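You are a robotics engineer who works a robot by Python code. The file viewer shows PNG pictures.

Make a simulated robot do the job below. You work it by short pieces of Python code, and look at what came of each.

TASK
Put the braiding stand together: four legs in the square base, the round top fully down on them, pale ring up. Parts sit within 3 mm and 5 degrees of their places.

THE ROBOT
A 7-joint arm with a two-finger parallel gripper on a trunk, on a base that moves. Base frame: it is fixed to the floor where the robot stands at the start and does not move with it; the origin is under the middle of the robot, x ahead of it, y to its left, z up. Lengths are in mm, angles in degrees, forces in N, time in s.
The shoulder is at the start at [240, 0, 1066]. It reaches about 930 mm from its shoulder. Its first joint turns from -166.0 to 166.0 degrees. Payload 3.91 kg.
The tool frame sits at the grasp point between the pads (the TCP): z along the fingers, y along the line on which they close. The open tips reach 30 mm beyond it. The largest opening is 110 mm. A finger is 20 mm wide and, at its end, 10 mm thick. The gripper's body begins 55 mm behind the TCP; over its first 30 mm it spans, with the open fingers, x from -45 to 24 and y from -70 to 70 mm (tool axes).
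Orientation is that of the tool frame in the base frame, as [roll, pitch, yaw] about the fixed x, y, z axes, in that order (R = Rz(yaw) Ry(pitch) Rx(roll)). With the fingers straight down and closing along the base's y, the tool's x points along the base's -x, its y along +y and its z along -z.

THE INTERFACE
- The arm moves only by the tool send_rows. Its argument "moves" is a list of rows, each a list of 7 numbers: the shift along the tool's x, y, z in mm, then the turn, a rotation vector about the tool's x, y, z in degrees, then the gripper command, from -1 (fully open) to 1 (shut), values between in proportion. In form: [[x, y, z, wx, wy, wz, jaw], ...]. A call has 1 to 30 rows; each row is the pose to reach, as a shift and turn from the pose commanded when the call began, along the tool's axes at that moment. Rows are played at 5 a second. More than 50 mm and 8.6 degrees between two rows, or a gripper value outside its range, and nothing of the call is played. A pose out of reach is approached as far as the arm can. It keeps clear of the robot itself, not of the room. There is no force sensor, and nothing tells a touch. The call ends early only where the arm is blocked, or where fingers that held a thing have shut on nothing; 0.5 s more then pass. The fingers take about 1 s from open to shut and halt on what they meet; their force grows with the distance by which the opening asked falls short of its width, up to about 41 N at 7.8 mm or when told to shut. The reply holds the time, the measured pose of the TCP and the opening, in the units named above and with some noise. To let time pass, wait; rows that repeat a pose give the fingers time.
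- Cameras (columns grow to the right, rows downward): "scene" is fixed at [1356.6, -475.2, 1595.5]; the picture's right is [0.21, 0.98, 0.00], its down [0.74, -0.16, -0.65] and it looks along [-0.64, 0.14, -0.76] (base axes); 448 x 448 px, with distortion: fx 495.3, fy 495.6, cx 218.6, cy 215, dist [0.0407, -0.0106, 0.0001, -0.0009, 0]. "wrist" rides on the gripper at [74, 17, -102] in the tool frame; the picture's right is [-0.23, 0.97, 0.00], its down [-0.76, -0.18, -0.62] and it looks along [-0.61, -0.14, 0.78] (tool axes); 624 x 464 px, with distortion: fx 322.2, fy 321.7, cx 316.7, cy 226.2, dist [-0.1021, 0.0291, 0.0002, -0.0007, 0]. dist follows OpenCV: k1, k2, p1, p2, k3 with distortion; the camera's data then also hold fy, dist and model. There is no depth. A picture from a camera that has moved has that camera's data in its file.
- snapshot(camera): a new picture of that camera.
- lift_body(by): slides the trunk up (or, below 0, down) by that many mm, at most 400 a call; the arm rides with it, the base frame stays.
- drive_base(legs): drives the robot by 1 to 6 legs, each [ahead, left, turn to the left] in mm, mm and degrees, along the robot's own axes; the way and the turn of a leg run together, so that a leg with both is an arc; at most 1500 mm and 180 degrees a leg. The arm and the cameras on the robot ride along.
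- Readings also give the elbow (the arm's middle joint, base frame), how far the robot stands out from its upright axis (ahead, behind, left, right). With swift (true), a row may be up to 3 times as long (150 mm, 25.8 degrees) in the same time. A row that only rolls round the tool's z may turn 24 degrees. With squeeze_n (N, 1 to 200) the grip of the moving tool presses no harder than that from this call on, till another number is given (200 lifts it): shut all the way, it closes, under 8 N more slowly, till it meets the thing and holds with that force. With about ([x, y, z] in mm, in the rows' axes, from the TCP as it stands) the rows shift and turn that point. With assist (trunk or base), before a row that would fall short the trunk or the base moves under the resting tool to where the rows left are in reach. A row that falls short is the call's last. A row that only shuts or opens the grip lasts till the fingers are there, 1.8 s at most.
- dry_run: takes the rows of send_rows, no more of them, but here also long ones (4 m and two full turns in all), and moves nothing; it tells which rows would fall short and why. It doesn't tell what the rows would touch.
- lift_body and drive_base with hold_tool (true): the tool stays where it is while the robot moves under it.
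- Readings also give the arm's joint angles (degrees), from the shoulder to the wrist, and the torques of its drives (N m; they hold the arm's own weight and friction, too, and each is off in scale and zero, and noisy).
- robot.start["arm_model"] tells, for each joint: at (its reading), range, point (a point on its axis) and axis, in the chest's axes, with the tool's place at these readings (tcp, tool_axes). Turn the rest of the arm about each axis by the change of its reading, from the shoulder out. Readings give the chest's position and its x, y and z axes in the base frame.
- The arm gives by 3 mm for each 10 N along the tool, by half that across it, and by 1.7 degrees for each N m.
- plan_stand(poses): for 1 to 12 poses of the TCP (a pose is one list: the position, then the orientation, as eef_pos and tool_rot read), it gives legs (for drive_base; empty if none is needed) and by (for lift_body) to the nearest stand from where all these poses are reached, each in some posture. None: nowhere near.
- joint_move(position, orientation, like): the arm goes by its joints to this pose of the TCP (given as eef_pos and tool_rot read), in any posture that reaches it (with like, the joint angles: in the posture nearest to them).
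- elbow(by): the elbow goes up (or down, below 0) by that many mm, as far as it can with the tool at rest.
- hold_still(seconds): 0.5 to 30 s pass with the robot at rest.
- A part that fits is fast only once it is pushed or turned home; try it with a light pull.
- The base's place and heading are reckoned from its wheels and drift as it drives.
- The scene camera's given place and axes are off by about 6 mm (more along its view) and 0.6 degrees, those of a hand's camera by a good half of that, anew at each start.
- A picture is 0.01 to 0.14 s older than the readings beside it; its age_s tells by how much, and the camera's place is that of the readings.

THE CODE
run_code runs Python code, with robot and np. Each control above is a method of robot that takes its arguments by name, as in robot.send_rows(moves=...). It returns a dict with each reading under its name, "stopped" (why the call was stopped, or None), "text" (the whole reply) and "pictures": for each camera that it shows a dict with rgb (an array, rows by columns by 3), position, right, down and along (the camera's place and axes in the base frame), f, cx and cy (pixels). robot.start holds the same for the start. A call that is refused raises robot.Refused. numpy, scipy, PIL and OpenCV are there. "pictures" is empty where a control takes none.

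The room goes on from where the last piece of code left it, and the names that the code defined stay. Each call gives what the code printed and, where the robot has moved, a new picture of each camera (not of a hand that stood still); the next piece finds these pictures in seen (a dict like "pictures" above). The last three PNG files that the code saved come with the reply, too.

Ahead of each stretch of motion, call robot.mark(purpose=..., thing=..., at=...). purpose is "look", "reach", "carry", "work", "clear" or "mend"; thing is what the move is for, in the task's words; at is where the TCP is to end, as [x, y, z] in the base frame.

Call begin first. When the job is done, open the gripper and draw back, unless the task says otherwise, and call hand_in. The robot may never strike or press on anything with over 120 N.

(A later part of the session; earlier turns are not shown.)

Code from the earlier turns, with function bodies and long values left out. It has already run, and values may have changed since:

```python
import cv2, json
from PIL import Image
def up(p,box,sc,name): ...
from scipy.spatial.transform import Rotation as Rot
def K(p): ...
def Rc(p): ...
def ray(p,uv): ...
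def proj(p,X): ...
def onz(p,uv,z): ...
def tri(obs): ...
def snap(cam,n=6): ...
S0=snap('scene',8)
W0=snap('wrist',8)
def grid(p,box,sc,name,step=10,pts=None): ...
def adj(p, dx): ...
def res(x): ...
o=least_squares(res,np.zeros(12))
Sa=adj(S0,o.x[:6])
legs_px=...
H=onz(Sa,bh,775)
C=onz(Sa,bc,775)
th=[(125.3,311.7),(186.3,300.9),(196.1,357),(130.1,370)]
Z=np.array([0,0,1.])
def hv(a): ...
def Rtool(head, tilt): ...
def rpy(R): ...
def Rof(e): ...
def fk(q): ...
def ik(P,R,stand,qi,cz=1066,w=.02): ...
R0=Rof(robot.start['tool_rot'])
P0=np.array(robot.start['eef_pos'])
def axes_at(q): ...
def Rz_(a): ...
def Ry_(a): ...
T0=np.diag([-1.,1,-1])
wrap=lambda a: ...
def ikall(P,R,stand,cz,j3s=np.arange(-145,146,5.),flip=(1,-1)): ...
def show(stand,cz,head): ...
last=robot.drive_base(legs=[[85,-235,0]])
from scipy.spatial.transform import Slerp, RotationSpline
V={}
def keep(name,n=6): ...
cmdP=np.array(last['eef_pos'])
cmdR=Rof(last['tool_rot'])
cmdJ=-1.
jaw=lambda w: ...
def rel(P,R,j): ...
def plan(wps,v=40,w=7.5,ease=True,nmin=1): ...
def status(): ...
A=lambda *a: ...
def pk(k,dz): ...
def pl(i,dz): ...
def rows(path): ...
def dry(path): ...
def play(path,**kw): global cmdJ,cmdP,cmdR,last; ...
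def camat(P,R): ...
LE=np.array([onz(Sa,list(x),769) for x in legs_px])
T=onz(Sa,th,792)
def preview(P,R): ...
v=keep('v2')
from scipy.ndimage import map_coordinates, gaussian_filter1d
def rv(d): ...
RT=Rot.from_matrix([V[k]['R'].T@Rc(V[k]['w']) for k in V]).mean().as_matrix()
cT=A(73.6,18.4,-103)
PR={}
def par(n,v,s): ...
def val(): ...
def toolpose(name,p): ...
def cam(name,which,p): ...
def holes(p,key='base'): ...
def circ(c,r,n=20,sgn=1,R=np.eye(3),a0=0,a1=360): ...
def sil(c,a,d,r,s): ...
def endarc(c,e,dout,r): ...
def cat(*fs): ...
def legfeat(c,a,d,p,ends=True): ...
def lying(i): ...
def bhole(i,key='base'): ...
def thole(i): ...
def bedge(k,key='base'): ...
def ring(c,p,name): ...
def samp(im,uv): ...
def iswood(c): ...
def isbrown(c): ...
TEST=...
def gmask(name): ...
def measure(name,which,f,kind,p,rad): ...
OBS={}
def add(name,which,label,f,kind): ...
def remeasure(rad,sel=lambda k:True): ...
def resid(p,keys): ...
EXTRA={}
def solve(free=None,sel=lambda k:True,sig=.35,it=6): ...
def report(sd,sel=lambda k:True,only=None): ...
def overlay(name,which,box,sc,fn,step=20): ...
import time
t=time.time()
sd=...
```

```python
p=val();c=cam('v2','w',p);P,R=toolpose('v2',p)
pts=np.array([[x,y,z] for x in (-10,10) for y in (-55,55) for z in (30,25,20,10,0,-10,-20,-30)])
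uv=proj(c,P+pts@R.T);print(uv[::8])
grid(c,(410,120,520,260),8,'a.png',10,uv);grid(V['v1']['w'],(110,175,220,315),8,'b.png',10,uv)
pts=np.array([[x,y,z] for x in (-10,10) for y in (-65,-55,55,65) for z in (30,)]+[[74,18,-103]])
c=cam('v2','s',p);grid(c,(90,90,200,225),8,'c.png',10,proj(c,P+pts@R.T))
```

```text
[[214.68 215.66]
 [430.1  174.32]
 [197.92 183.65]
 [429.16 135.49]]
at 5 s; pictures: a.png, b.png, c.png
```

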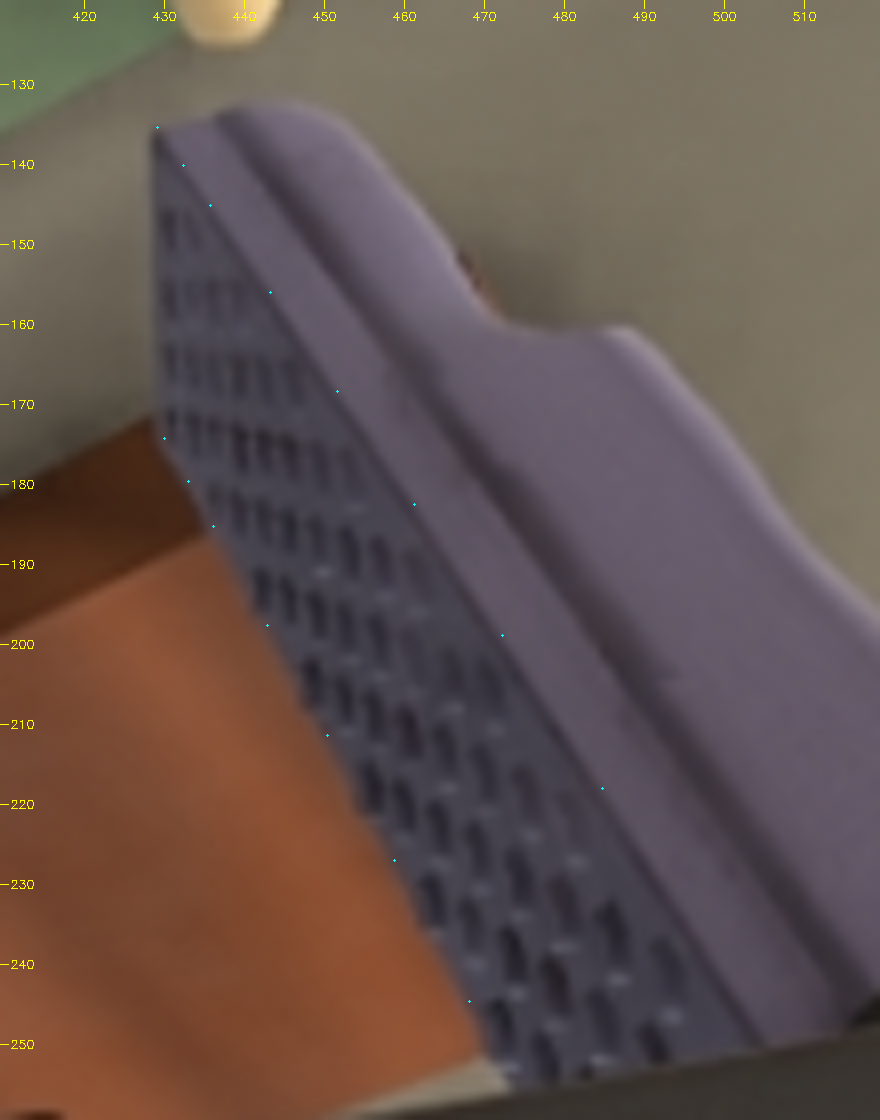

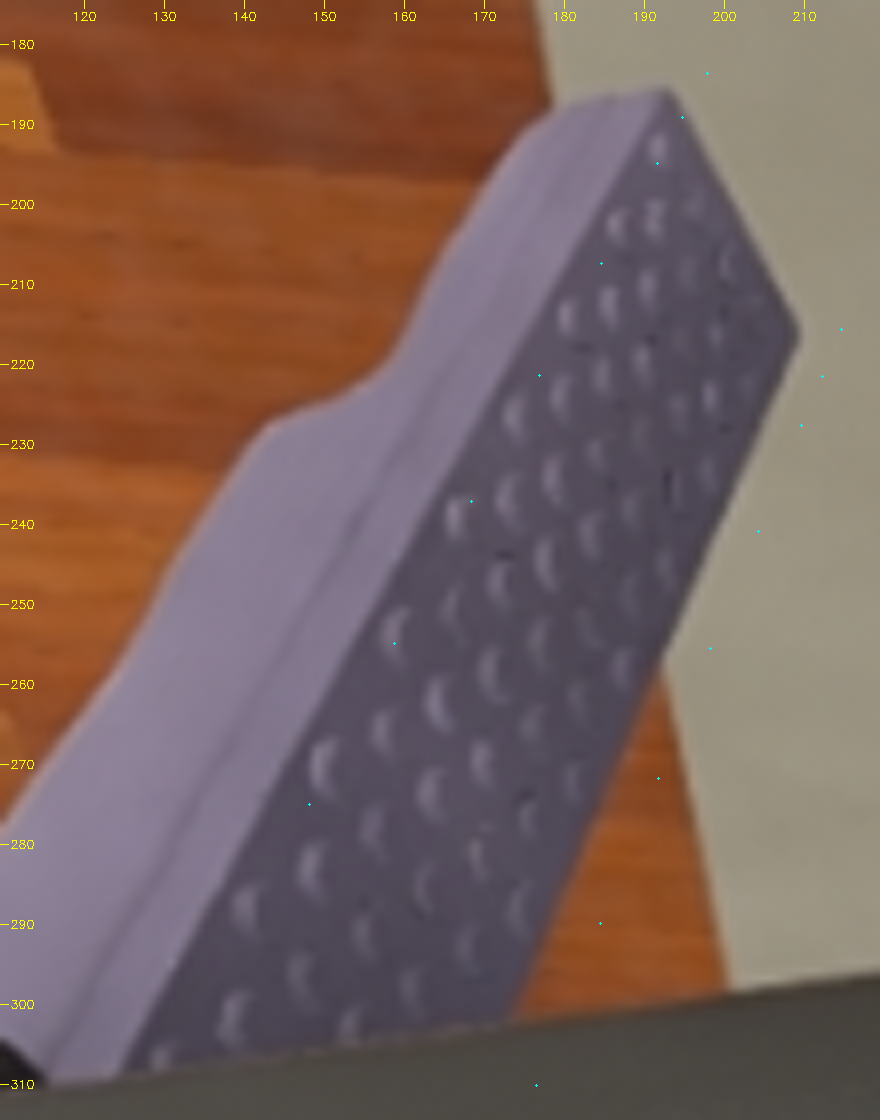

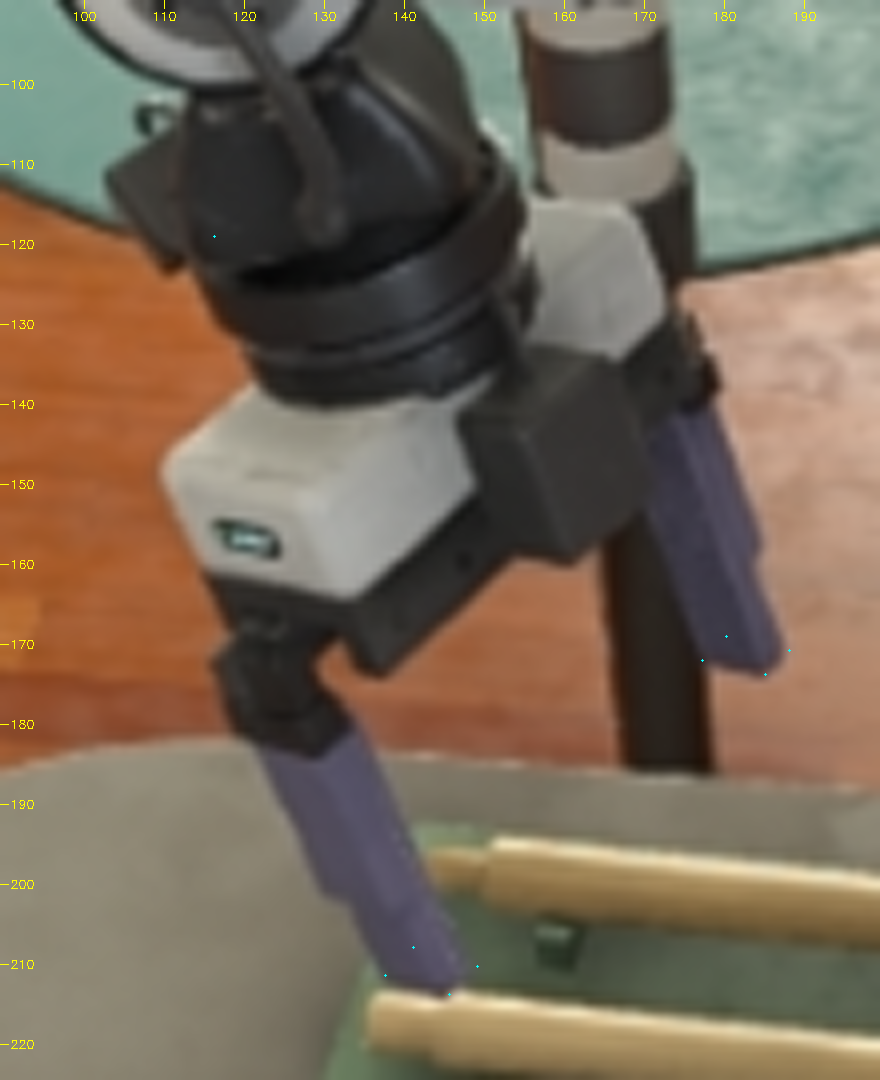

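```python
par('fing',[10,55,30],A(.3,.4,.5))
def wcam_tool(p):
    q=dict(W0);q['position']=cT+p['wcam'][:3];q['right'],q['down'],q['along']=(rv(p['wcam'][3:])@RT).T;return q
def fing_res(p):
    c=wcam_tool(p);hx,hy,z=p['fing'];r=[]
    for sx,sy,a,b in ((1,1,(428.3,135.8),(505,250)),(-1,1,(428.9,174.3),(470.3,251)),(1,-1,(193.2,185.3),(124,308)),(-1,-1,(209.7,216.3),(173.2,302))):
        uv=proj(c,[[sx*hx,sy*hy,zz] for zz in np.linspace(z,-50,40)])
        r+=list(uv[0]-a)+[np.interp(b[1],uv[:,1],uv[:,0])-b[0]]
    return np.array(r)/.5
EXTRA['fing']=fing_res
par('bias',[0,0],.02)
for rad in (2,1.5): remeasure(rad);sd=solve()
report(sd);print(fing_res(val())*.5)
p=val()
print(tri([(cam('v0','s',p),(256,204.7)),(cam('v0','w',p),(363,213)),(cam('v1','w',p),(527,132)),(cam('v2','w',p),(525.6,73))]))
print(tri([(cam('v0','s',p),(141.3,191.8)),(cam('v1','w',p),(330.4,101))]))
```

```text
scam [-4.62  0.87 -1.88 -0.68 -0.25  0.61] +- [2.45 2.02 2.07 0.09 0.08 0.12]
wcam [ 0.36  2.31  1.49  0.08 -0.09 -0.14] +- [0.42 0.3  0.85 0.06 0.07 0.11]
n_v0 [ 1.37 -2.01  0.91  0.03  0.1   0.14] +- [1.09 1.48 0.81 0.12 0.1  0.14]
n_v1 [ 0.05  0.08  0.16 -0.03 -0.05  0.01] +- [0.38 0.38 0.36 0.06 0.06 0.06]
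n_v2 [-0.04 -0.08 -0.3  -0.01 -0.05 -0.02] +- [0.37 0.37 0.36 0.06 0.06 0.06]
leg1 [ 656.64 -272.59 -110.4 ] +- [0.69 0.83 0.12]
leg2 [ 627.55 -517.27   69.54] +- [0.68 0.48 0.12]
leg3 [ 681.76 -537.48   69.49] +- [0.78 0.52 0.12]
leg4 [ 819.99 -333.65 -110.49] +- [0.95 0.88 0.12]
legz [769.02] +- [1.17]
ldim [  7.75  10.51   5.99  20.01 222.   239.84] +- [0.08 0.04 0.08 3.   5.   0.65]
base [ 856.43 -143.56  772.18  -18.09] +- [1.09 1.31 1.19 0.13]
bdim [ 56.16 100.49   7.69  27.38] +- [0.16 0.34 0.08 0.34]
top [ 926.3  -501.42  790.26   -0.54] +- [1.24 0.73 1.13 0.12]
tdim [90.1   6.    0.19] +- [0.26 0.06 0.14]
bias [-0.04 -0.03] +- [0.02 0.02]
fing [ 9.79 55.37 29.87] +- [0.1  0.31 0.49]
v0/s/L1 9 0.53; v0/s/e0 16 0.17; v0/s/h0 16 0.09; v0/s/t0 14 0.17; v0/s/ring 47 0.07; v0/s/L2 62 0.20; v0/s/e1 10 0.07; v0/s/h1 16 0.05; v0/s/t1 15 0.27; v0/s/L3 63 0.23; v0/s/h2 16 0.19; v0/s/t2 16 0.10; v0/s/L4 65 0.20; v0/s/e3 1 0.11; v0/s/h3 16 0.13; v0/s/t3 16 0.25; v0/w/L1 55 0.19; v0/w/L2 63 0.35; v0/w/L3 38 0.30; v0/w/e2 1 0.71; v0/w/L4 6 0.28; v1/w/L1 45 0.09; v1/w/h0 16 0.18; v1/w/L2 38 0.08; v1/w/h1 7 0.18; v1/w/L3 51 0.09; v1/w/e2 12 0.22; v1/w/L4 57 0.22; v1/w/e3 2 0.05; v2/w/L1 19 0.29; v2/w/t0 16 0.21; v2/w/ring 35 0.09; v2/w/L2 33 0.23; v2/w/t1 16 0.14; v2/w/L3 45 0.16; v2/w/h2 5 0.10; v2/w/t2 1 0.37; v2/w/L4 57 0.22; v2/w/e3 11 0.04; v2/w/h3 16 0.09; v2/w/t3 14 0.07
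[ 0.05 -0.09 -0.64  0.42 -0.03  0.44 -0.35 -0.55 -0.08  0.05  0.1   0.41]
(array([ 631.22, -247.37,  748.98]), [array([-0.06, -0.07]), array([0.01, 0.06]), array([ 0.58, -0.04]), array([-0.62, -0.41])])
(array([ 537.12, -500.01,  750.63]), [array([-0.4 ,  0.05]), array([ 0.74, -0.17])])
at 5 s; pictures: none, as the robot has not moved
```

```python
SG=75;ZG=18
def grasp_pose(i):
    p=val();l=p[f'leg{i}'];R=Rtool(l[2],-30);return np.r_[l[:2],p['legz']]+SG*hv(l[2])-ZG*R[:,2],R
Pg,Rg=grasp_pose(4);print(Pg)
robot.mark(purpose="reach",thing="first leg",at=Pg.tolist())
path=plan([(Pg-50*Rg[:,2],Rg,jaw(44)),(Pg,Rg,jaw(44))],v=32)
path=path[:-1]+[(Pg-6*Rg[:,2],Rg,jaw(44)),path[-1]]
print(np.array([x[0] for x in path]))
play(path)
v=keep('g4')
def addview(nm,legs=(),bh=range(4),be=range(4),top=False,key='base'):
    par('n_'+nm,np.zeros(6),A(.4,.4,.4,.08,.08,.08))
    for i in legs: add(nm,'w',f'L{i}',lying(i),'leg')
    for i in bh: add(nm,'w',f'h{i}',bhole(i,key),'hole')
    for i in be: add(nm,'w',f'e{i}',bedge(i,key),'brown')
    if top:
        add(nm,'w','ring',ring,'ridge')
        for i in range(4): add(nm,'w',f't{i}',thole(i),'hole')
addview('g4',legs=(1,2,3,4))
for rad in (6,3,1.5): remeasure(rad,lambda k:k[0]=='g4');sd=solve()
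report(sd,lambda k:k[0]=='g4');overlay('g4','w',(0,0,624,320),2,'a.png')
p=val();P,R=toolpose('g4',p);l=p['leg4'];print('leg in tool',R.T@(np.r_[l[:2],p['legz']]+SG*hv(l[2])-P),R.T@hv(l[2])*100)
```

```text
[ 790.59 -412.34  784.61]
[[ 715.59 -461.67  943.13]
 [ 734.8  -459.22  919.24]
 [ 751.3  -454.76  895.15]
 [ 764.98 -448.73  870.88]
 [ 775.72 -441.6   846.47]
 [ 783.47 -433.55  821.93]
 [ 788.88 -420.16  797.1 ]
 [ 789.54 -415.15  789.8 ]
 [ 790.59 -412.34  784.61]]
t 7.3 stopped None P [ 791.9 -411.6  785.5] err [1.31 0.74 0.89] rot err [-0.09  0.03  0.19] w 44.1
  q [-13.8, 99.0, 113.4, 99.8, 97.8, 92.6, 24.9] tq [-0.57, 15.86, -9.45, -3.26, 0.22, 0.51, -0.06] elbow [681.2, -187.8, 1110.5] chest [225.3, -241.4, 1066.7]
g4 cam in tool [  74.67   16.29 -102.11] [-27.42 -34.47  98.86]
scam [-1.87  0.75  0.23 -0.68 -0.25  0.57] +- [1.69 1.98 1.81 0.09 0.08 0.11]
wcam [ 0.47  2.35  1.36  0.11 -0.11 -0.15] +- [0.39 0.28 0.76 0.05 0.06 0.1 ]
n_v0 [ 1.22 -0.85  1.14  0.03  0.12  0.11] +- [0.98 1.39 0.8  0.12 0.1  0.14]
n_v1 [ 0.09  0.15  0.24 -0.01 -0.06  0.05] +- [0.36 0.37 0.36 0.06 0.06 0.05]
n_v2 [ 0.37 -0.12 -0.29 -0.02 -0.03  0.01] +- [0.29 0.34 0.29 0.05 0.06 0.05]
leg1 [ 657.24 -271.61 -110.37] +- [0.46 0.64 0.11]
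leg2 [ 628.07 -517.2    69.58] +- [0.51 0.46 0.11]
leg3 [ 682.49 -537.36   69.52] +- [0.55 0.5  0.11]
leg4 [ 821.   -332.55 -110.44] +- [0.51 0.73 0.1 ]
legz [768.55] +- [0.69]
ldim [  7.84  10.58   6.03  20.02 221.78 240.76] +- [0.07 0.03 0.07 3.   4.99 0.44]
base [ 857.62 -142.07  771.29  -18.09] +- [0.63 0.98 0.7  0.13]
bdim [ 56.35 100.53   7.7   28.08] +- [0.11 0.26 0.08 0.28]
top [ 927.63 -501.38  789.78   -0.52] +- [0.71 0.69 0.7  0.12]
tdim [90.39  6.    0.18] +- [0.17 0.06 0.14]
bias [-0.04 -0.05] +- [0.02 0.02]
fing [ 9.8  55.43 29.83] +- [0.1  0.29 0.48]
n_g4 [-0.45 -0.04 -0.13  0.01 -0.04 -0.07] +- [0.32 0.37 0.34 0.06 0.06 0.06]
g4/w/L2 3 0.11; g4/w/L3 18 0.10; g4/w/L4 32 0.09; g4/w/e3 8 0.23
leg in tool [-0.93  1.91 18.33] [ 86.69   0.08 -49.84]
at 7 s; pictures: scene, wrist, a.png
```

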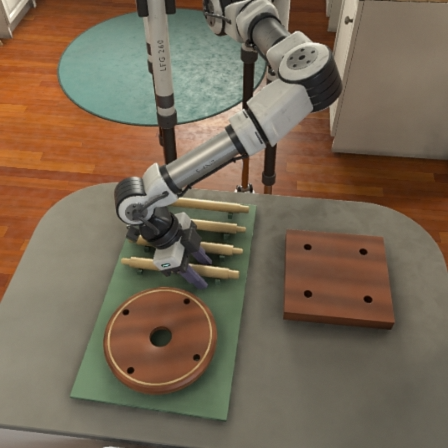

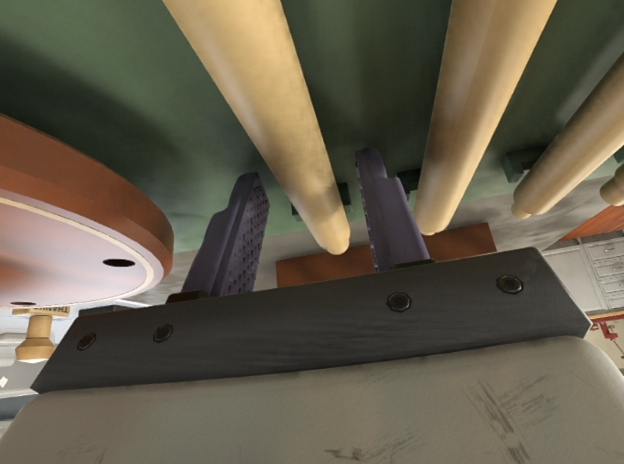

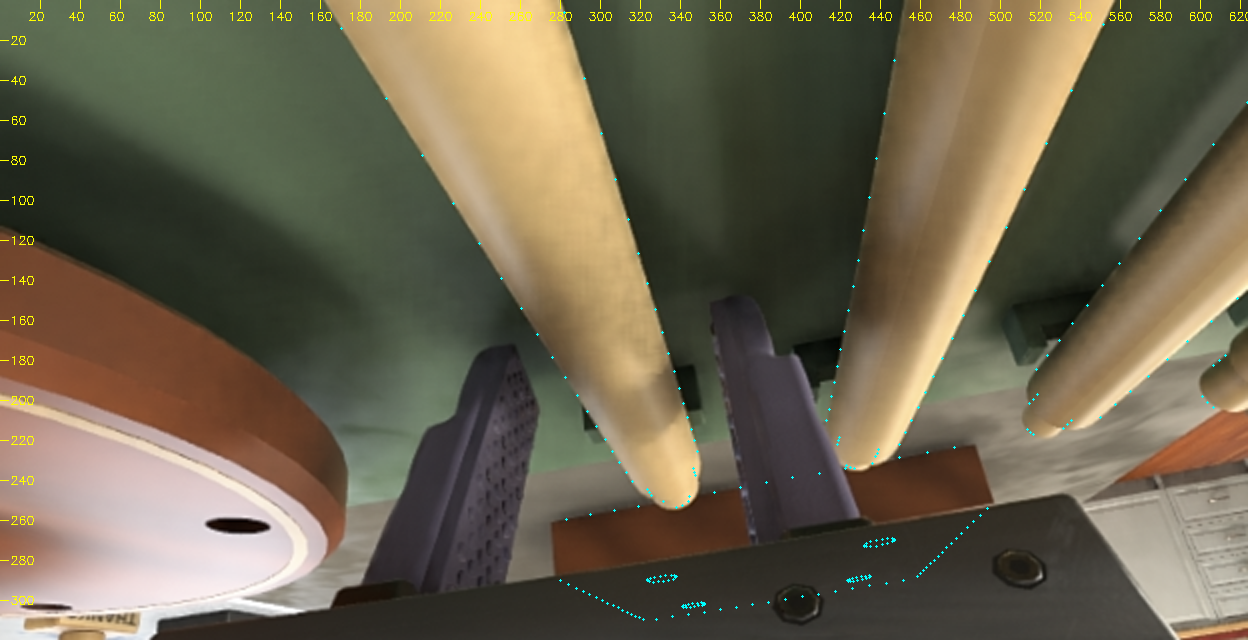

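```python
def pose_meas(nm):
    v=V[nm];w=v['w'];R=Rc(w)@RT.T;P=w['position']-R@cT
    return [np.r_[v[a]-P,np.degrees(Rot.from_matrix(v[b]@R.T).as_rotvec())] for a,b in (('P','R'),('cmdP','cmdR'))]
old=cT.copy();cT=A(74,17.2,-102.2);PR['wcam'][0][:3]+=old-cT
for nm in ('v1','v2','g4'):
    PR['n_'+nm][2]=A(2,2,2,.12,.12,.12);print(nm,*pose_meas(nm))
sd=solve();sd=solve();report(sd,lambda k:k[0]=='g4')
p=val();P,R=toolpose('g4',p);l=p['leg4'];print('leg in tool',R.T@(np.r_[l[:2],p['legz']]+SG*hv(l[2])-P),R.T@hv(l[2])*100)
for nm,q in (('v1',[-14.4, 112.0, 64.5, 130.5, 57.0, 93.4, 57.8]),('v2',[-22.9, 109.2, 88.1, 117.1, 82.7, 94.8, 41.5]),('g4',last['joint angles'])):
    V[nm]['q']=np.array(q);a,b,_=fk(np.array(q));w=V[nm]['w'];Rr=Rc(w)@RT.T
    print(nm,'cam',w['position']-Rr@cT-a,'read',V[nm]['P']-a,'cmd',V[nm]['cmdP']-a,'BA',toolpose(nm,p)[0]-a,[np.degrees(Rot.from_matrix(x@b.T).as_rotvec()) for x in (Rr,V[nm]['R'],V[nm]['cmdR'])])
print(seen['wrist']['position'],V['g4']['w']['position'],[r['pictures']['wrist']['position'] for r in V['g4']['w']['raw']],last['pictures'].keys())
if 'wrist' in last['pictures']: print(last['pictures']['wrist']['position'])
```

```text
v1 [-2.29 -1.17 -0.73 -0.   -0.03 -0.05] [-2.29 -1.17 -0.73 -0.   -0.03 -0.05]
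v2 [ 0.56 -1.41 -0.95 -0.09  0.01  0.01] [ 0.26 -2.71 -1.05  0.12  0.08  0.06]
g4 [-0.58  0.82  0.5  -0.03 -0.15  0.03] [-1.89  0.08 -0.4   0.06 -0.18 -0.16]
scam [-3.17  1.89 -1.72 -0.68 -0.23  0.55] +- [3.31 2.48 2.75 0.09 0.08 0.14]
wcam [-0.24  3.47  0.92  0.09 -0.06 -0.15] +- [0.47 0.32 0.93 0.07 0.07 0.11]
n_v0 [ 0.88 -1.    0.81  0.05  0.14  0.13] +- [1.78 2.05 0.88 0.13 0.11 0.15]
n_v1 [ 0.    0.86 -0.25 -0.08 -0.01  0.02] +- [1.37 1.32 1.12 0.08 0.1  0.08]
n_v2 [ 0.76  0.14 -1.63  0.01 -0.06  0.03] +- [1.13 1.17 0.99 0.07 0.08 0.07]
leg1 [ 657.11 -270.38 -110.38] +- [1.27 1.46 0.14]
leg2 [ 627.97 -515.65   69.58] +- [1.23 1.23 0.14]
leg3 [ 682.27 -535.86   69.53] +- [1.27 1.23 0.13]
leg4 [ 820.51 -331.33 -110.44] +- [1.47 1.4  0.13]
legz [768.25] +- [1.66]
ldim [  7.83  10.56   6.02  20.07 221.7  240.41] +- [0.08 0.05 0.08 2.99 4.98 0.97]
base [ 857.11 -141.15  770.79  -18.1 ] +- [1.66 1.89 1.67 0.15]
bdim [ 56.25 100.23   7.69  28.3 ] +- [0.23 0.44 0.08 0.3 ]
top [ 926.92 -499.95  789.35   -0.52] +- [1.74 1.32 1.61 0.14]
tdim [90.22  5.99  0.18] +- [0.36 0.06 0.14]
bias [-0.04 -0.05] +- [0.02 0.02]
fing [ 9.76 55.26 29.91] +- [0.1  0.34 0.49]
n_g4 [-0.55 -1.1  -1.13  0.08 -0.11 -0.07] +- [1.24 1.3  1.33 0.08 0.08 0.08]
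g4/w/L2 3 0.15; g4/w/L3 18 0.13; g4/w/L4 32 0.10; g4/w/e3 8 0.25
leg in tool [-2.58  1.89 19.53] [ 86.61   0.07 -49.99]
v1 cam [ 227.5  -240.8  1065.93] read [ 225.21 -241.97 1065.2 ] cmd [ 225.21 -241.97 1065.2 ] BA [ 227.5  -239.93 1065.67] [array([0.17, 0.04, 0.11]), array([0.17, 0.01, 0.07]), array([0.17, 0.01, 0.07])]
v2 cam [ 225.61 -238.14 1066.75] read [ 226.16 -239.54 1065.8 ] cmd [ 225.86 -240.84 1065.7 ] BA [ 226.37 -237.99 1065.11] [array([0.08, 0.03, 0.1 ]), array([-0.01,  0.04,  0.1 ]), array([0.2 , 0.11, 0.16])]
g4 cam [ 226.34 -239.83 1065.82] read [ 225.76 -239.01 1066.31] cmd [ 224.45 -239.75 1065.42] BA [ 225.79 -240.93 1064.69] [array([-0.01,  0.13,  0.12]), array([-0.05, -0.01,  0.14]), array([ 0.05, -0.05, -0.05])]
[ 736.5 -514.4  836.8] [ 736.5 -514.4  836.8] [array([ 736.5, -514.4,  836.8]), array([ 736.5, -514.4,  836.8]), array([ 736.5, -514.4,  836.8]), array([ 736.5, -514.4,  836.8]), array([ 736.5, -514.4,  836.8]), array([ 736.5, -514.4,  836.8])] dict_keys([])
at 7 s; pictures: none, as the robot has not moved
```

```python
LOG=[]
def fk2(q):
    R3=Rz_(q[0])@Ry_(q[1])@Rz_(q[2]);R4=R3@Ry_(q[3]);R=R4@Rz_(q[4])@Ry_(q[5])@Rz_(q[6])@T0
    return A(100,0,0)+R3@A(35.2,0,-360)+R4@A(-35.2,0,-360)+205*R[:,2],R
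CH=A(226,-239.3,1066);CR=rv([0,0,0.])
def fkw(q): a,b=fk2(q);return CH+CR@a,CR@b
def status():
    P=np.array(last['eef_pos']);R=Rof(last['tool_rot']);a,b=fkw(last['joint angles'])
    LOG.append(dict(P=P,R=R,q=np.array(last['joint angles']),cmdP=cmdP.copy(),cmdR=cmdR.copy(),tq=np.array(last['joint torques']),chest=np.array(last['chest position']),trunk=last['trunk travel left (down, up)']))
    e=lambda X:np.degrees(Rot.from_matrix(X@cmdR.T).as_rotvec())
    print('t',last['clock'],'stopped',last['stopped'],'cmd',cmdP,'read-cmd',P-cmdP,e(R),'fk-cmd',a-cmdP,e(b),'w',last['width'])
    print('  q',last['joint angles'],'tq',last['joint torques'],'elbow',last['elbow'],'chest',last['chest position'],last['trunk travel left (down, up)'])
Pg=cmdP+1.9*cmdR[:,1]
play([(Pg,Rg,jaw(36)),(Pg,Rg,1)])
v=keep('c4')
```

```text
t 8.0 stopped None cmd [ 788.81 -411.67  784.61] read-cmd [0.29 0.27 0.79] [0.   0.   0.19] fk-cmd [0.8  0.69 0.11] [-0.09  0.08  0.15] w 19.4
  q [-14.0, 99.0, 113.4, 100.3, 97.8, 92.6, 24.5] tq [0.22, 15.22, -8.98, -3.55, 0.17, 0.66, -0.05] elbow [677.6, -183.9, 1112.2] chest [225.4, -241.4, 1066.6] [-581.0, 101.0]
c4 cam in tool [  72.71   16.31 -102.37] [-27.32 -34.41  98.76]
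at 8 s; pictures: scene, wrist
```

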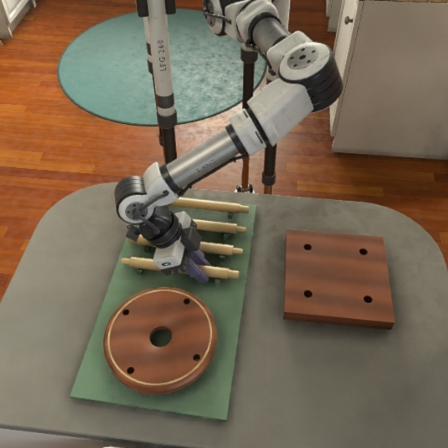

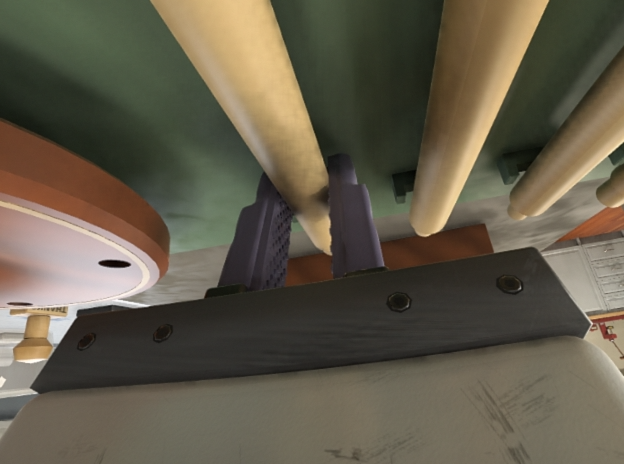

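```python
dT=A(np.sin(np.radians(60)),0,-.5) # leg axis in the tool, thick to thin
tipT=A(0,0,ZG)-SG*dT
hd=-42
Rp=Rtool(hd,60);HH=holes(val());print(HH)
def tcp_for(tip,R=None): R=Rp if R is None else R;return tip-R@tipT
def preview(P,R,bg):
    c=camat(P,R);im=bg.copy()
    for h in HH:
        for q in proj(c,circ(h,7.7)[0]):
            if np.abs(q).max()<3000: cv2.circle(im,(int(q[0]),int(q[1])),1,(0,255,255),-1)
    return im[:340]
bg=V['c4']['w']['rgb'];vv=hv(72);uu=hv(-18)
Image.fromarray(np.vstack([np.hstack([preview(tcp_for(HH[2]-45*vv-40*uu+45*Z),Rp,bg),preview(tcp_for(HH[2]-70*vv-60*uu+60*Z),Rp,bg)]),np.hstack([preview(tcp_for(HH[2]-30*vv-15*uu+30*Z),Rp,bg),preview(tcp_for(HH[2]+8*Z),Rp,bg)])])).save('a.png')
def showpath(path):
    for P,R,j in path: print(P.round(0),'tip',(P+R@tipT).round(0),'end',(P+R@(tipT+241*dT)).round(0),'wrist',(P-205*R[:,2]).round(0),round(j,2))
def mix(Ra,Rb,t): return Slerp([0,1],Rot.from_matrix([Ra,Rb]))(t).as_matrix()
path=plan([(Pg+35*Z,Rg,1),(Pg+A(15,50,100),mix(Rg,Rp,.3),1),(tcp_for(HH[2]-55*vv-35*uu+45*Z),Rp,1)],v=30,w=8)
showpath(path);print(dry(path))
```

```text
[[ 786.17 -177.14  770.79]
 [ 821.12  -70.21  770.79]
 [ 928.05 -105.16  770.79]
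 [ 893.1  -212.09  770.79]]
[ 789. -412.  801.] tip [ 818. -333.  785.] end [ 734. -559.  785.] wrist [ 753. -508.  978.] 1.0
[ 789. -411.  826.] tip [ 817. -333.  808.] end [ 737. -560.  816.] wrist [ 753. -501. 1007.] 1.0
[ 791. -404.  847.] tip [ 814. -326.  821.] end [ 750. -556.  853.] wrist [ 756. -475. 1036.] 1.0
[ 795. -391.  866.] tip [ 814. -315.  831.] end [ 763. -544.  888.] wrist [ 758. -442. 1061.] 1.0
[ 800. -375.  879.] tip [ 815. -303.  836.] end [ 778. -526.  918.] wrist [ 760. -406. 1078.] 1.0
[ 805. -359.  885.] tip [ 816. -291.  834.] end [ 791. -506.  941.] wrist [ 761. -370. 1085.] 1.0
[ 809. -343.  888.] tip [ 818. -281.  830.] end [ 804. -483.  960.] wrist [ 760. -333. 1087.] 1.0
[ 814. -325.  891.] tip [ 821. -269.  826.] end [ 816. -456.  979.] wrist [ 758. -296. 1086.] 1.0
[ 820. -305.  893.] tip [ 825. -257.  823.] end [ 827. -424.  996.] wrist [ 756. -258. 1082.] 1.0
[ 826. -283.  895.] tip [ 830. -243.  820.] end [ 837. -390. 1011.] wrist [ 753. -220. 1075.] 1.0
[ 832. -260.  897.] tip [ 836. -229.  817.] end [ 847. -352. 1024.] wrist [ 749. -181. 1067.] 1.0
[ 839. -236.  898.] tip [ 844. -213.  815.] end [ 855. -310. 1036.] wrist [ 746. -144. 1055.] 1.0
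[ 846. -209.  899.] tip [ 852. -196.  815.] end [ 863. -266. 1045.] wrist [ 742. -106. 1042.] 1.0
[ 854. -181.  899.] tip [ 862. -178.  814.] end [ 870. -220. 1052.] wrist [ 739.  -70. 1027.] 1.0
[ 862. -152.  900.] tip [ 872. -158.  815.] end [ 875. -172. 1056.] wrist [ 736.  -35. 1011.] 1.0
[ 866. -136.  900.] tip [ 878. -147.  816.] end [ 878. -147. 1057.] wrist [ 734.  -17. 1002.] 1.0
every row is in reach
at 8 s; pictures: scene, wrist, a.png
```

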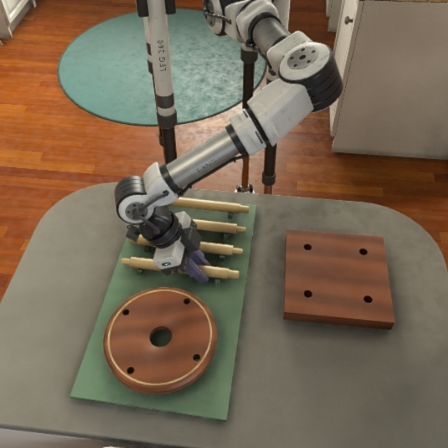

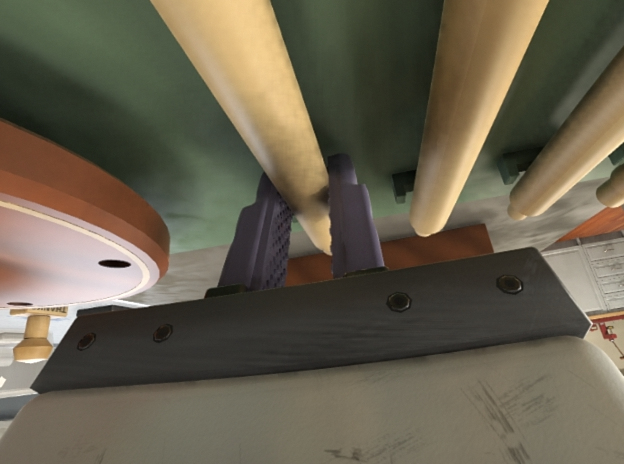

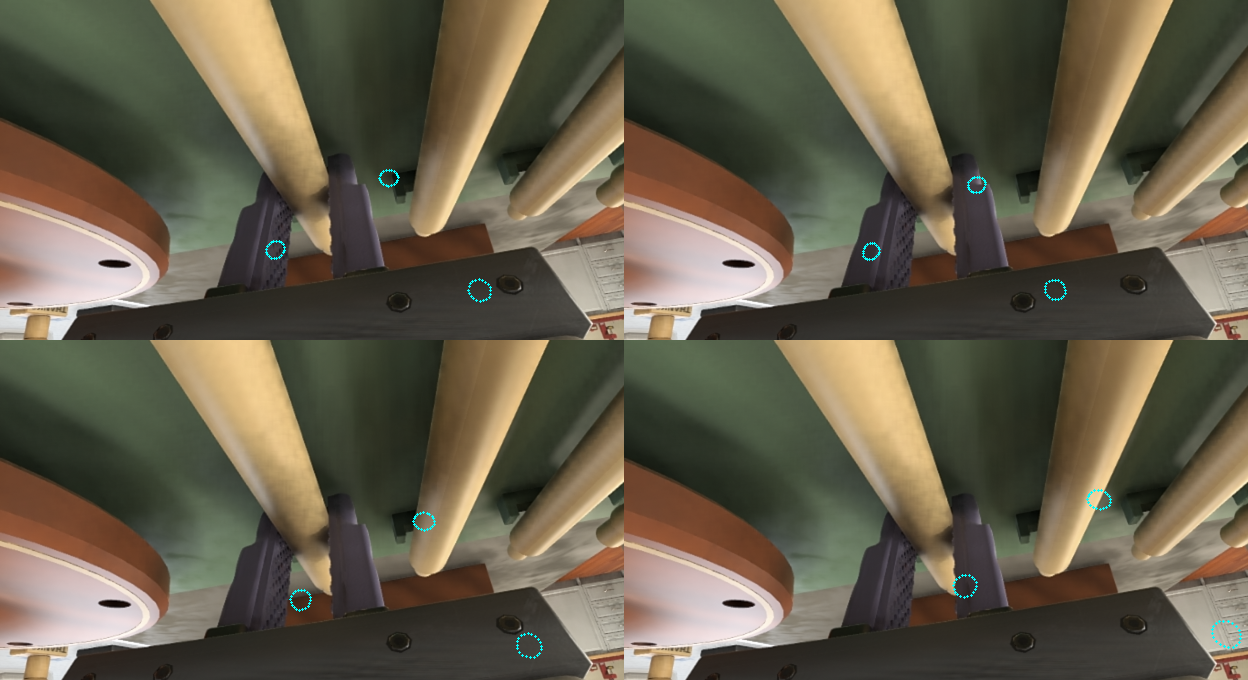

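```python
robot.mark(purpose="carry",thing="first leg",at=tcp_for(HH[2]-20*Z).tolist())
path=plan([(Pg+35*Z,Rg,1),(Pg+A(15,50,100),mix(Rg,Rp,.3),1),(tcp_for(HH[2]-29*vv-15*uu+32*Z),Rp,1)],v=30,w=8)
play(path)
v=keep('a4');V['a4']['q']=np.array(last['joint angles']);V['c4']['q']=LOG[-2]['q']
grid(v['s'],(280,150,448,340),6,'a.png');grid(v['w'],(0,0,624,320),2,'b.png',20)
```

```text
t 11.7 stopped None cmd [ 893.23 -117.67  886.79] read-cmd [ 0.17  2.07 -0.29] [-0.1  -0.04  0.21] fk-cmd [ 1.07  2.38 -0.89] [-0.19  0.06 -0.13] w 19.4
  q [-80.8, 68.5, 84.0, 102.4, 81.2, 45.9, 33.0] tq [-0.64, 13.66, -10.69, 1.25, -0.32, -1.04, -0.07] elbow [412.9, 86.2, 937.6] chest [225.3, -241.4, 1066.3] [-581.0, 101.0]
a4 cam in tool [  74.55   16.97 -100.82] [-27.6  -34.37  98.89]
at 12 s; pictures: scene, wrist, a.png, b.png
```

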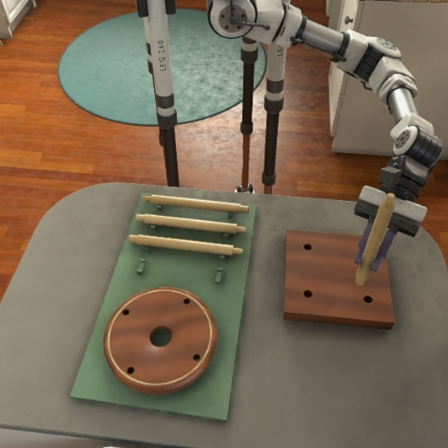

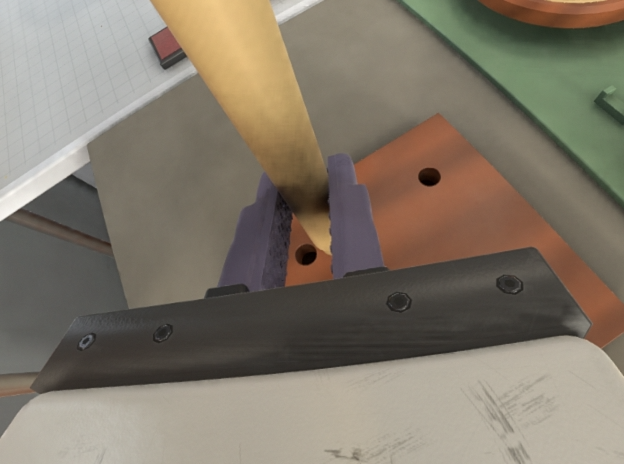

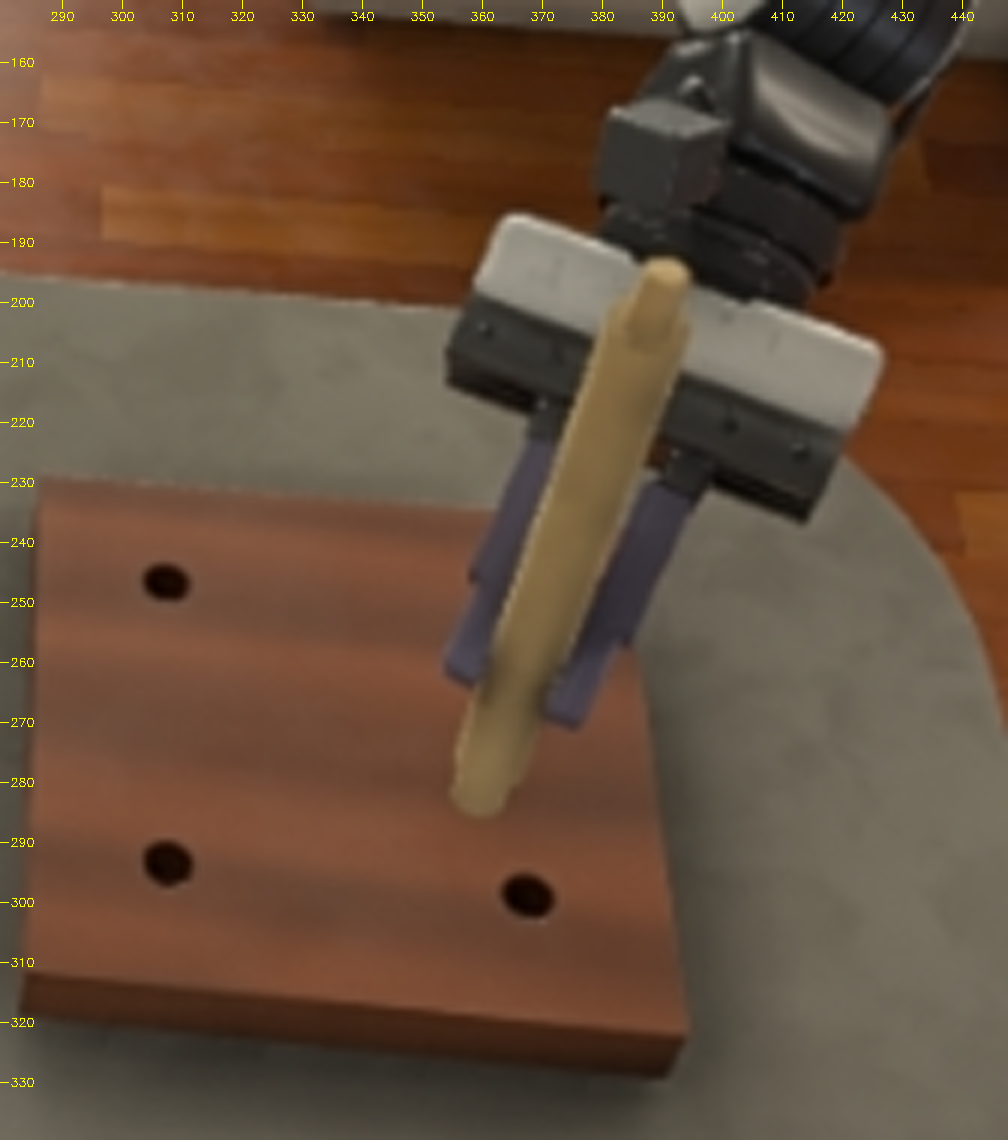

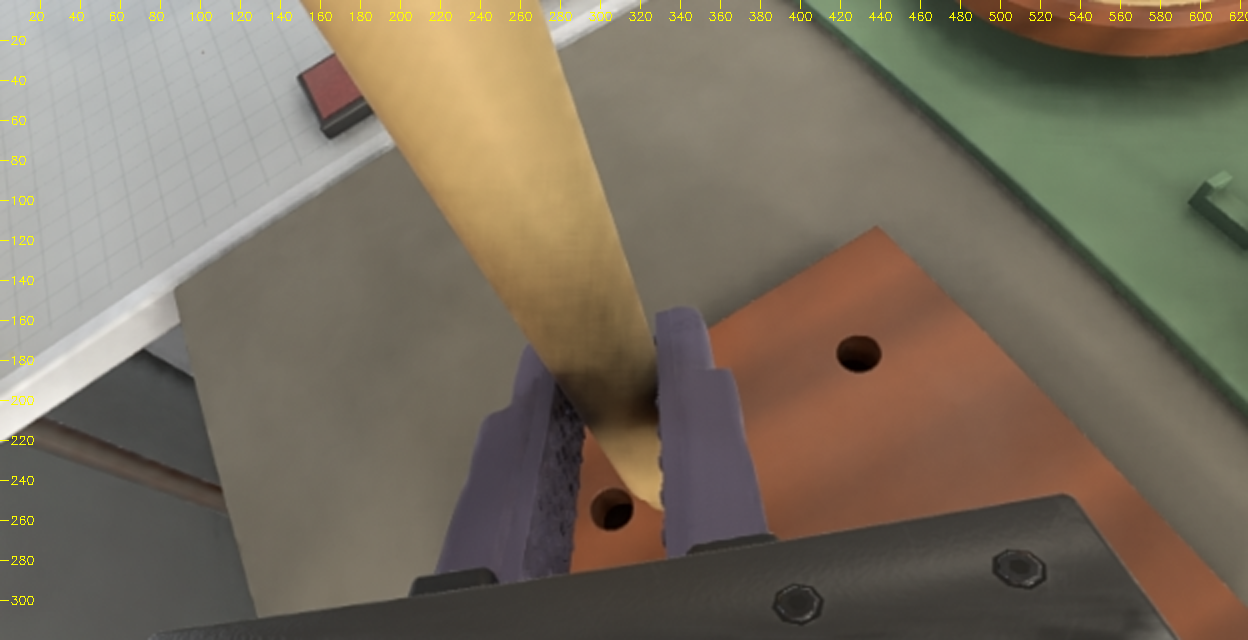

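```python
def basepose(nm):
    v=V[nm];w=v['w'];R=Rc(w)@RT.T;P=w['position']-R@cT
    if 'q' in v:
        a,b=fkw(v['q']);v['P0']=(P+v['P']+2*a)/4;v['R0']=Rot.from_matrix([R,v['R'],b]).mean().as_matrix()
    else: v['P0']=(P+v['P'])/2;v['R0']=Rot.from_matrix([R,v['R']]).mean().as_matrix()
for nm in V: basepose(nm)
def toolpose(name,p):
    n=p.get('n_'+name,np.zeros(6));return V[name]['P0']+n[:3],rv(n[3:])@V[name]['R0']
def keep(name,n=6):
    V[name]={'w':snap('wrist',n),'s':snap('scene',n),'P':np.array(last['eef_pos']),'R':Rof(last['tool_rot']),'width':last['width'],'cmdP':cmdP.copy(),'cmdR':cmdR.copy(),'q':np.array(last['joint angles'])}
    basepose(name);par('n_'+name,np.zeros(6),NS);return V[name]
NS=A(.55,.55,.55,.08,.08,.08)
for nm in ('v1','v2','g4','c4','a4'): par('n_'+nm,np.zeros(6),NS*(2 if nm=='v1' else 1))
def addview(nm,legs=(),bh=range(4),be=range(4),top=False,key='base',wh='w'):
    for i in legs: add(nm,wh,f'L{i}',lying(i),'leg')
    for i in bh: add(nm,wh,f'h{i}',bhole(i,key),'hole')
    for i in be: add(nm,wh,f'e{i}',bedge(i,key),'brown')
    if top:
        add(nm,wh,'ring',ring,'ridge')
        for i in range(4): add(nm,wh,f't{i}',thole(i),'hole')
def iswood2(c): return (c[...,0]>60)&(c[...,0]>c[...,2]*1.42)&(c[...,1]>c[...,0]*.72)&(c[...,1]<c[...,0]*.95)
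TEST['held']=lambda i,o:iswood2(i)&~iswood2(o)
def heldax(p,key):
    h=p[key];d=rv([0,h[3],0])@dT+A(0,np.radians(h[4]),0);d/=np.linalg.norm(d);return h[:3],d
def held(key):
    def f(c,p,name):
        P,R=toolpose(name,p);a,d=heldax(p,key);a=P+R@a;d=R@d
        if c['cx']>300: return cat(sil(c,a,d,p['ldim'][1],np.linspace(24,170,50)),endarc(c,a,-d,p['ldim'][0]-1.5))
        return legfeat(c,a,d,p)
    return f
def addheld(nm,key,whs='ws'):
    if key not in PR: par(key,np.r_[tipT,0,0],A(4,.6,4,2,.4))
    for wh in whs: add(nm,wh,'held',held(key),'held')
def legworld(nm,key):
    p=val();P,R=toolpose(nm,p);a,d=heldax(p,key);return P+R@a,R@d
addview('c4',legs=(2,3),bh=(),be=());addheld('c4','h4','w');addheld('a4','h4');addview('a4',bh=(2,3))
OBS[('v0','s','L1')]['kind']='held'
for k in [k for k in OBS if k[2][0]=='e' and k[0] in('g4','v2')]: del OBS[k]
for rad in (6,3,1.5): remeasure(rad,lambda k:k[0] in('c4','a4') or rad<2);sd=solve()
report(sd,lambda k:k[0] in('c4','a4','g4'))
a,d=legworld('a4','h4');HH=holes(val());print('tip',a,'dir',np.degrees(d[:2]),'hole-tip',HH[2]-a,'tipT',tipT)
overlay('a4','s',(280,180,420,335),7,'a.png',10);overlay('a4','w',(130,0,560,300),3,'b.png')
```

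```text
scam [-5.41 -0.82 -4.98 -0.63 -0.02  0.5 ] +- [1.31 1.77 1.67 0.08 0.07 0.09]
wcam [ 0.29  3.85 -0.97  0.07 -0.   -0.02] +- [0.39 0.21 0.69 0.05 0.06 0.07]
n_v0 [ 1.7  -2.63  0.93  0.02  0.09  0.1 ] +- [1.01 1.36 0.8  0.12 0.1  0.14]
n_v1 [ 1.51 -0.33 -0.14 -0.08 -0.04 -0.01] +- [0.64 0.75 0.74 0.08 0.1  0.06]
n_v2 [ 0.43  0.7  -0.29  0.06 -0.1   0.01] +- [0.35 0.4  0.34 0.05 0.06 0.05]
leg1 [ 656.16 -272.81 -110.55] +- [0.51 0.48 0.08]
leg2 [ 626.44 -516.74   69.42] +- [0.54 0.6  0.08]
leg3 [ 680.45 -536.91   69.36] +- [0.5  0.58 0.08]
leg4 [ 818.44 -333.99 -110.56] +- [0.4  0.46 0.08]
legz [771.72] +- [0.51]
ldim [  7.88  10.52   6.04  20.01 221.95 239.08] +- [0.07 0.02 0.07 3.   5.   0.44]
base [ 855.14 -145.17  774.84  -18.23] +- [0.47 0.48 0.53 0.09]
bdim [ 55.96 100.07   7.99  27.46] +- [0.1  0.28 0.05 0.48]
top [ 924.27 -501.57  792.57   -0.63] +- [0.46 0.53 0.54 0.09]
tdim [89.77  5.96  0.19] +- [0.15 0.05 0.14]
bias [-0.03 -0.06] +- [0.02 0.02]
fing [ 9.84 55.77 29.4 ] +- [0.1  0.28 0.43]
n_g4 [-0.7  -0.68  0.4  -0.04  0.03 -0.07] +- [0.31 0.45 0.32 0.06 0.06 0.05]
n_c4 [-0.35 -0.51 -0.1  -0.03  0.06  0.03] +- [0.31 0.47 0.34 0.07 0.07 0.06]
n_a4 [ 0.27  0.62 -0.22  0.05  0.    0.01] +- [0.43 0.5  0.42 0.07 0.07 0.07]
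h4 [-63.3   -0.21  52.96   0.03   0.21] +- [0.72 0.16 0.68 0.12 0.08]
g4/w/L2 3 0.06; g4/w/L3 19 0.17; g4/w/L4 33 0.08; c4/w/L2 3 0.16; c4/w/L3 19 0.05; c4/w/held 40 0.10; a4/w/held 56 0.08; a4/s/held 65 0.46; a4/w/h2 16 0.31; a4/w/h3 16 0.37
tip [ 905.04 -124.6   804.62] dir [-0.14 -0.03] hole-tip [ 20.76  15.07 -29.79] tipT [-64.95   0.    55.5 ]
at 12 s; pictures: a.png, b.png
```

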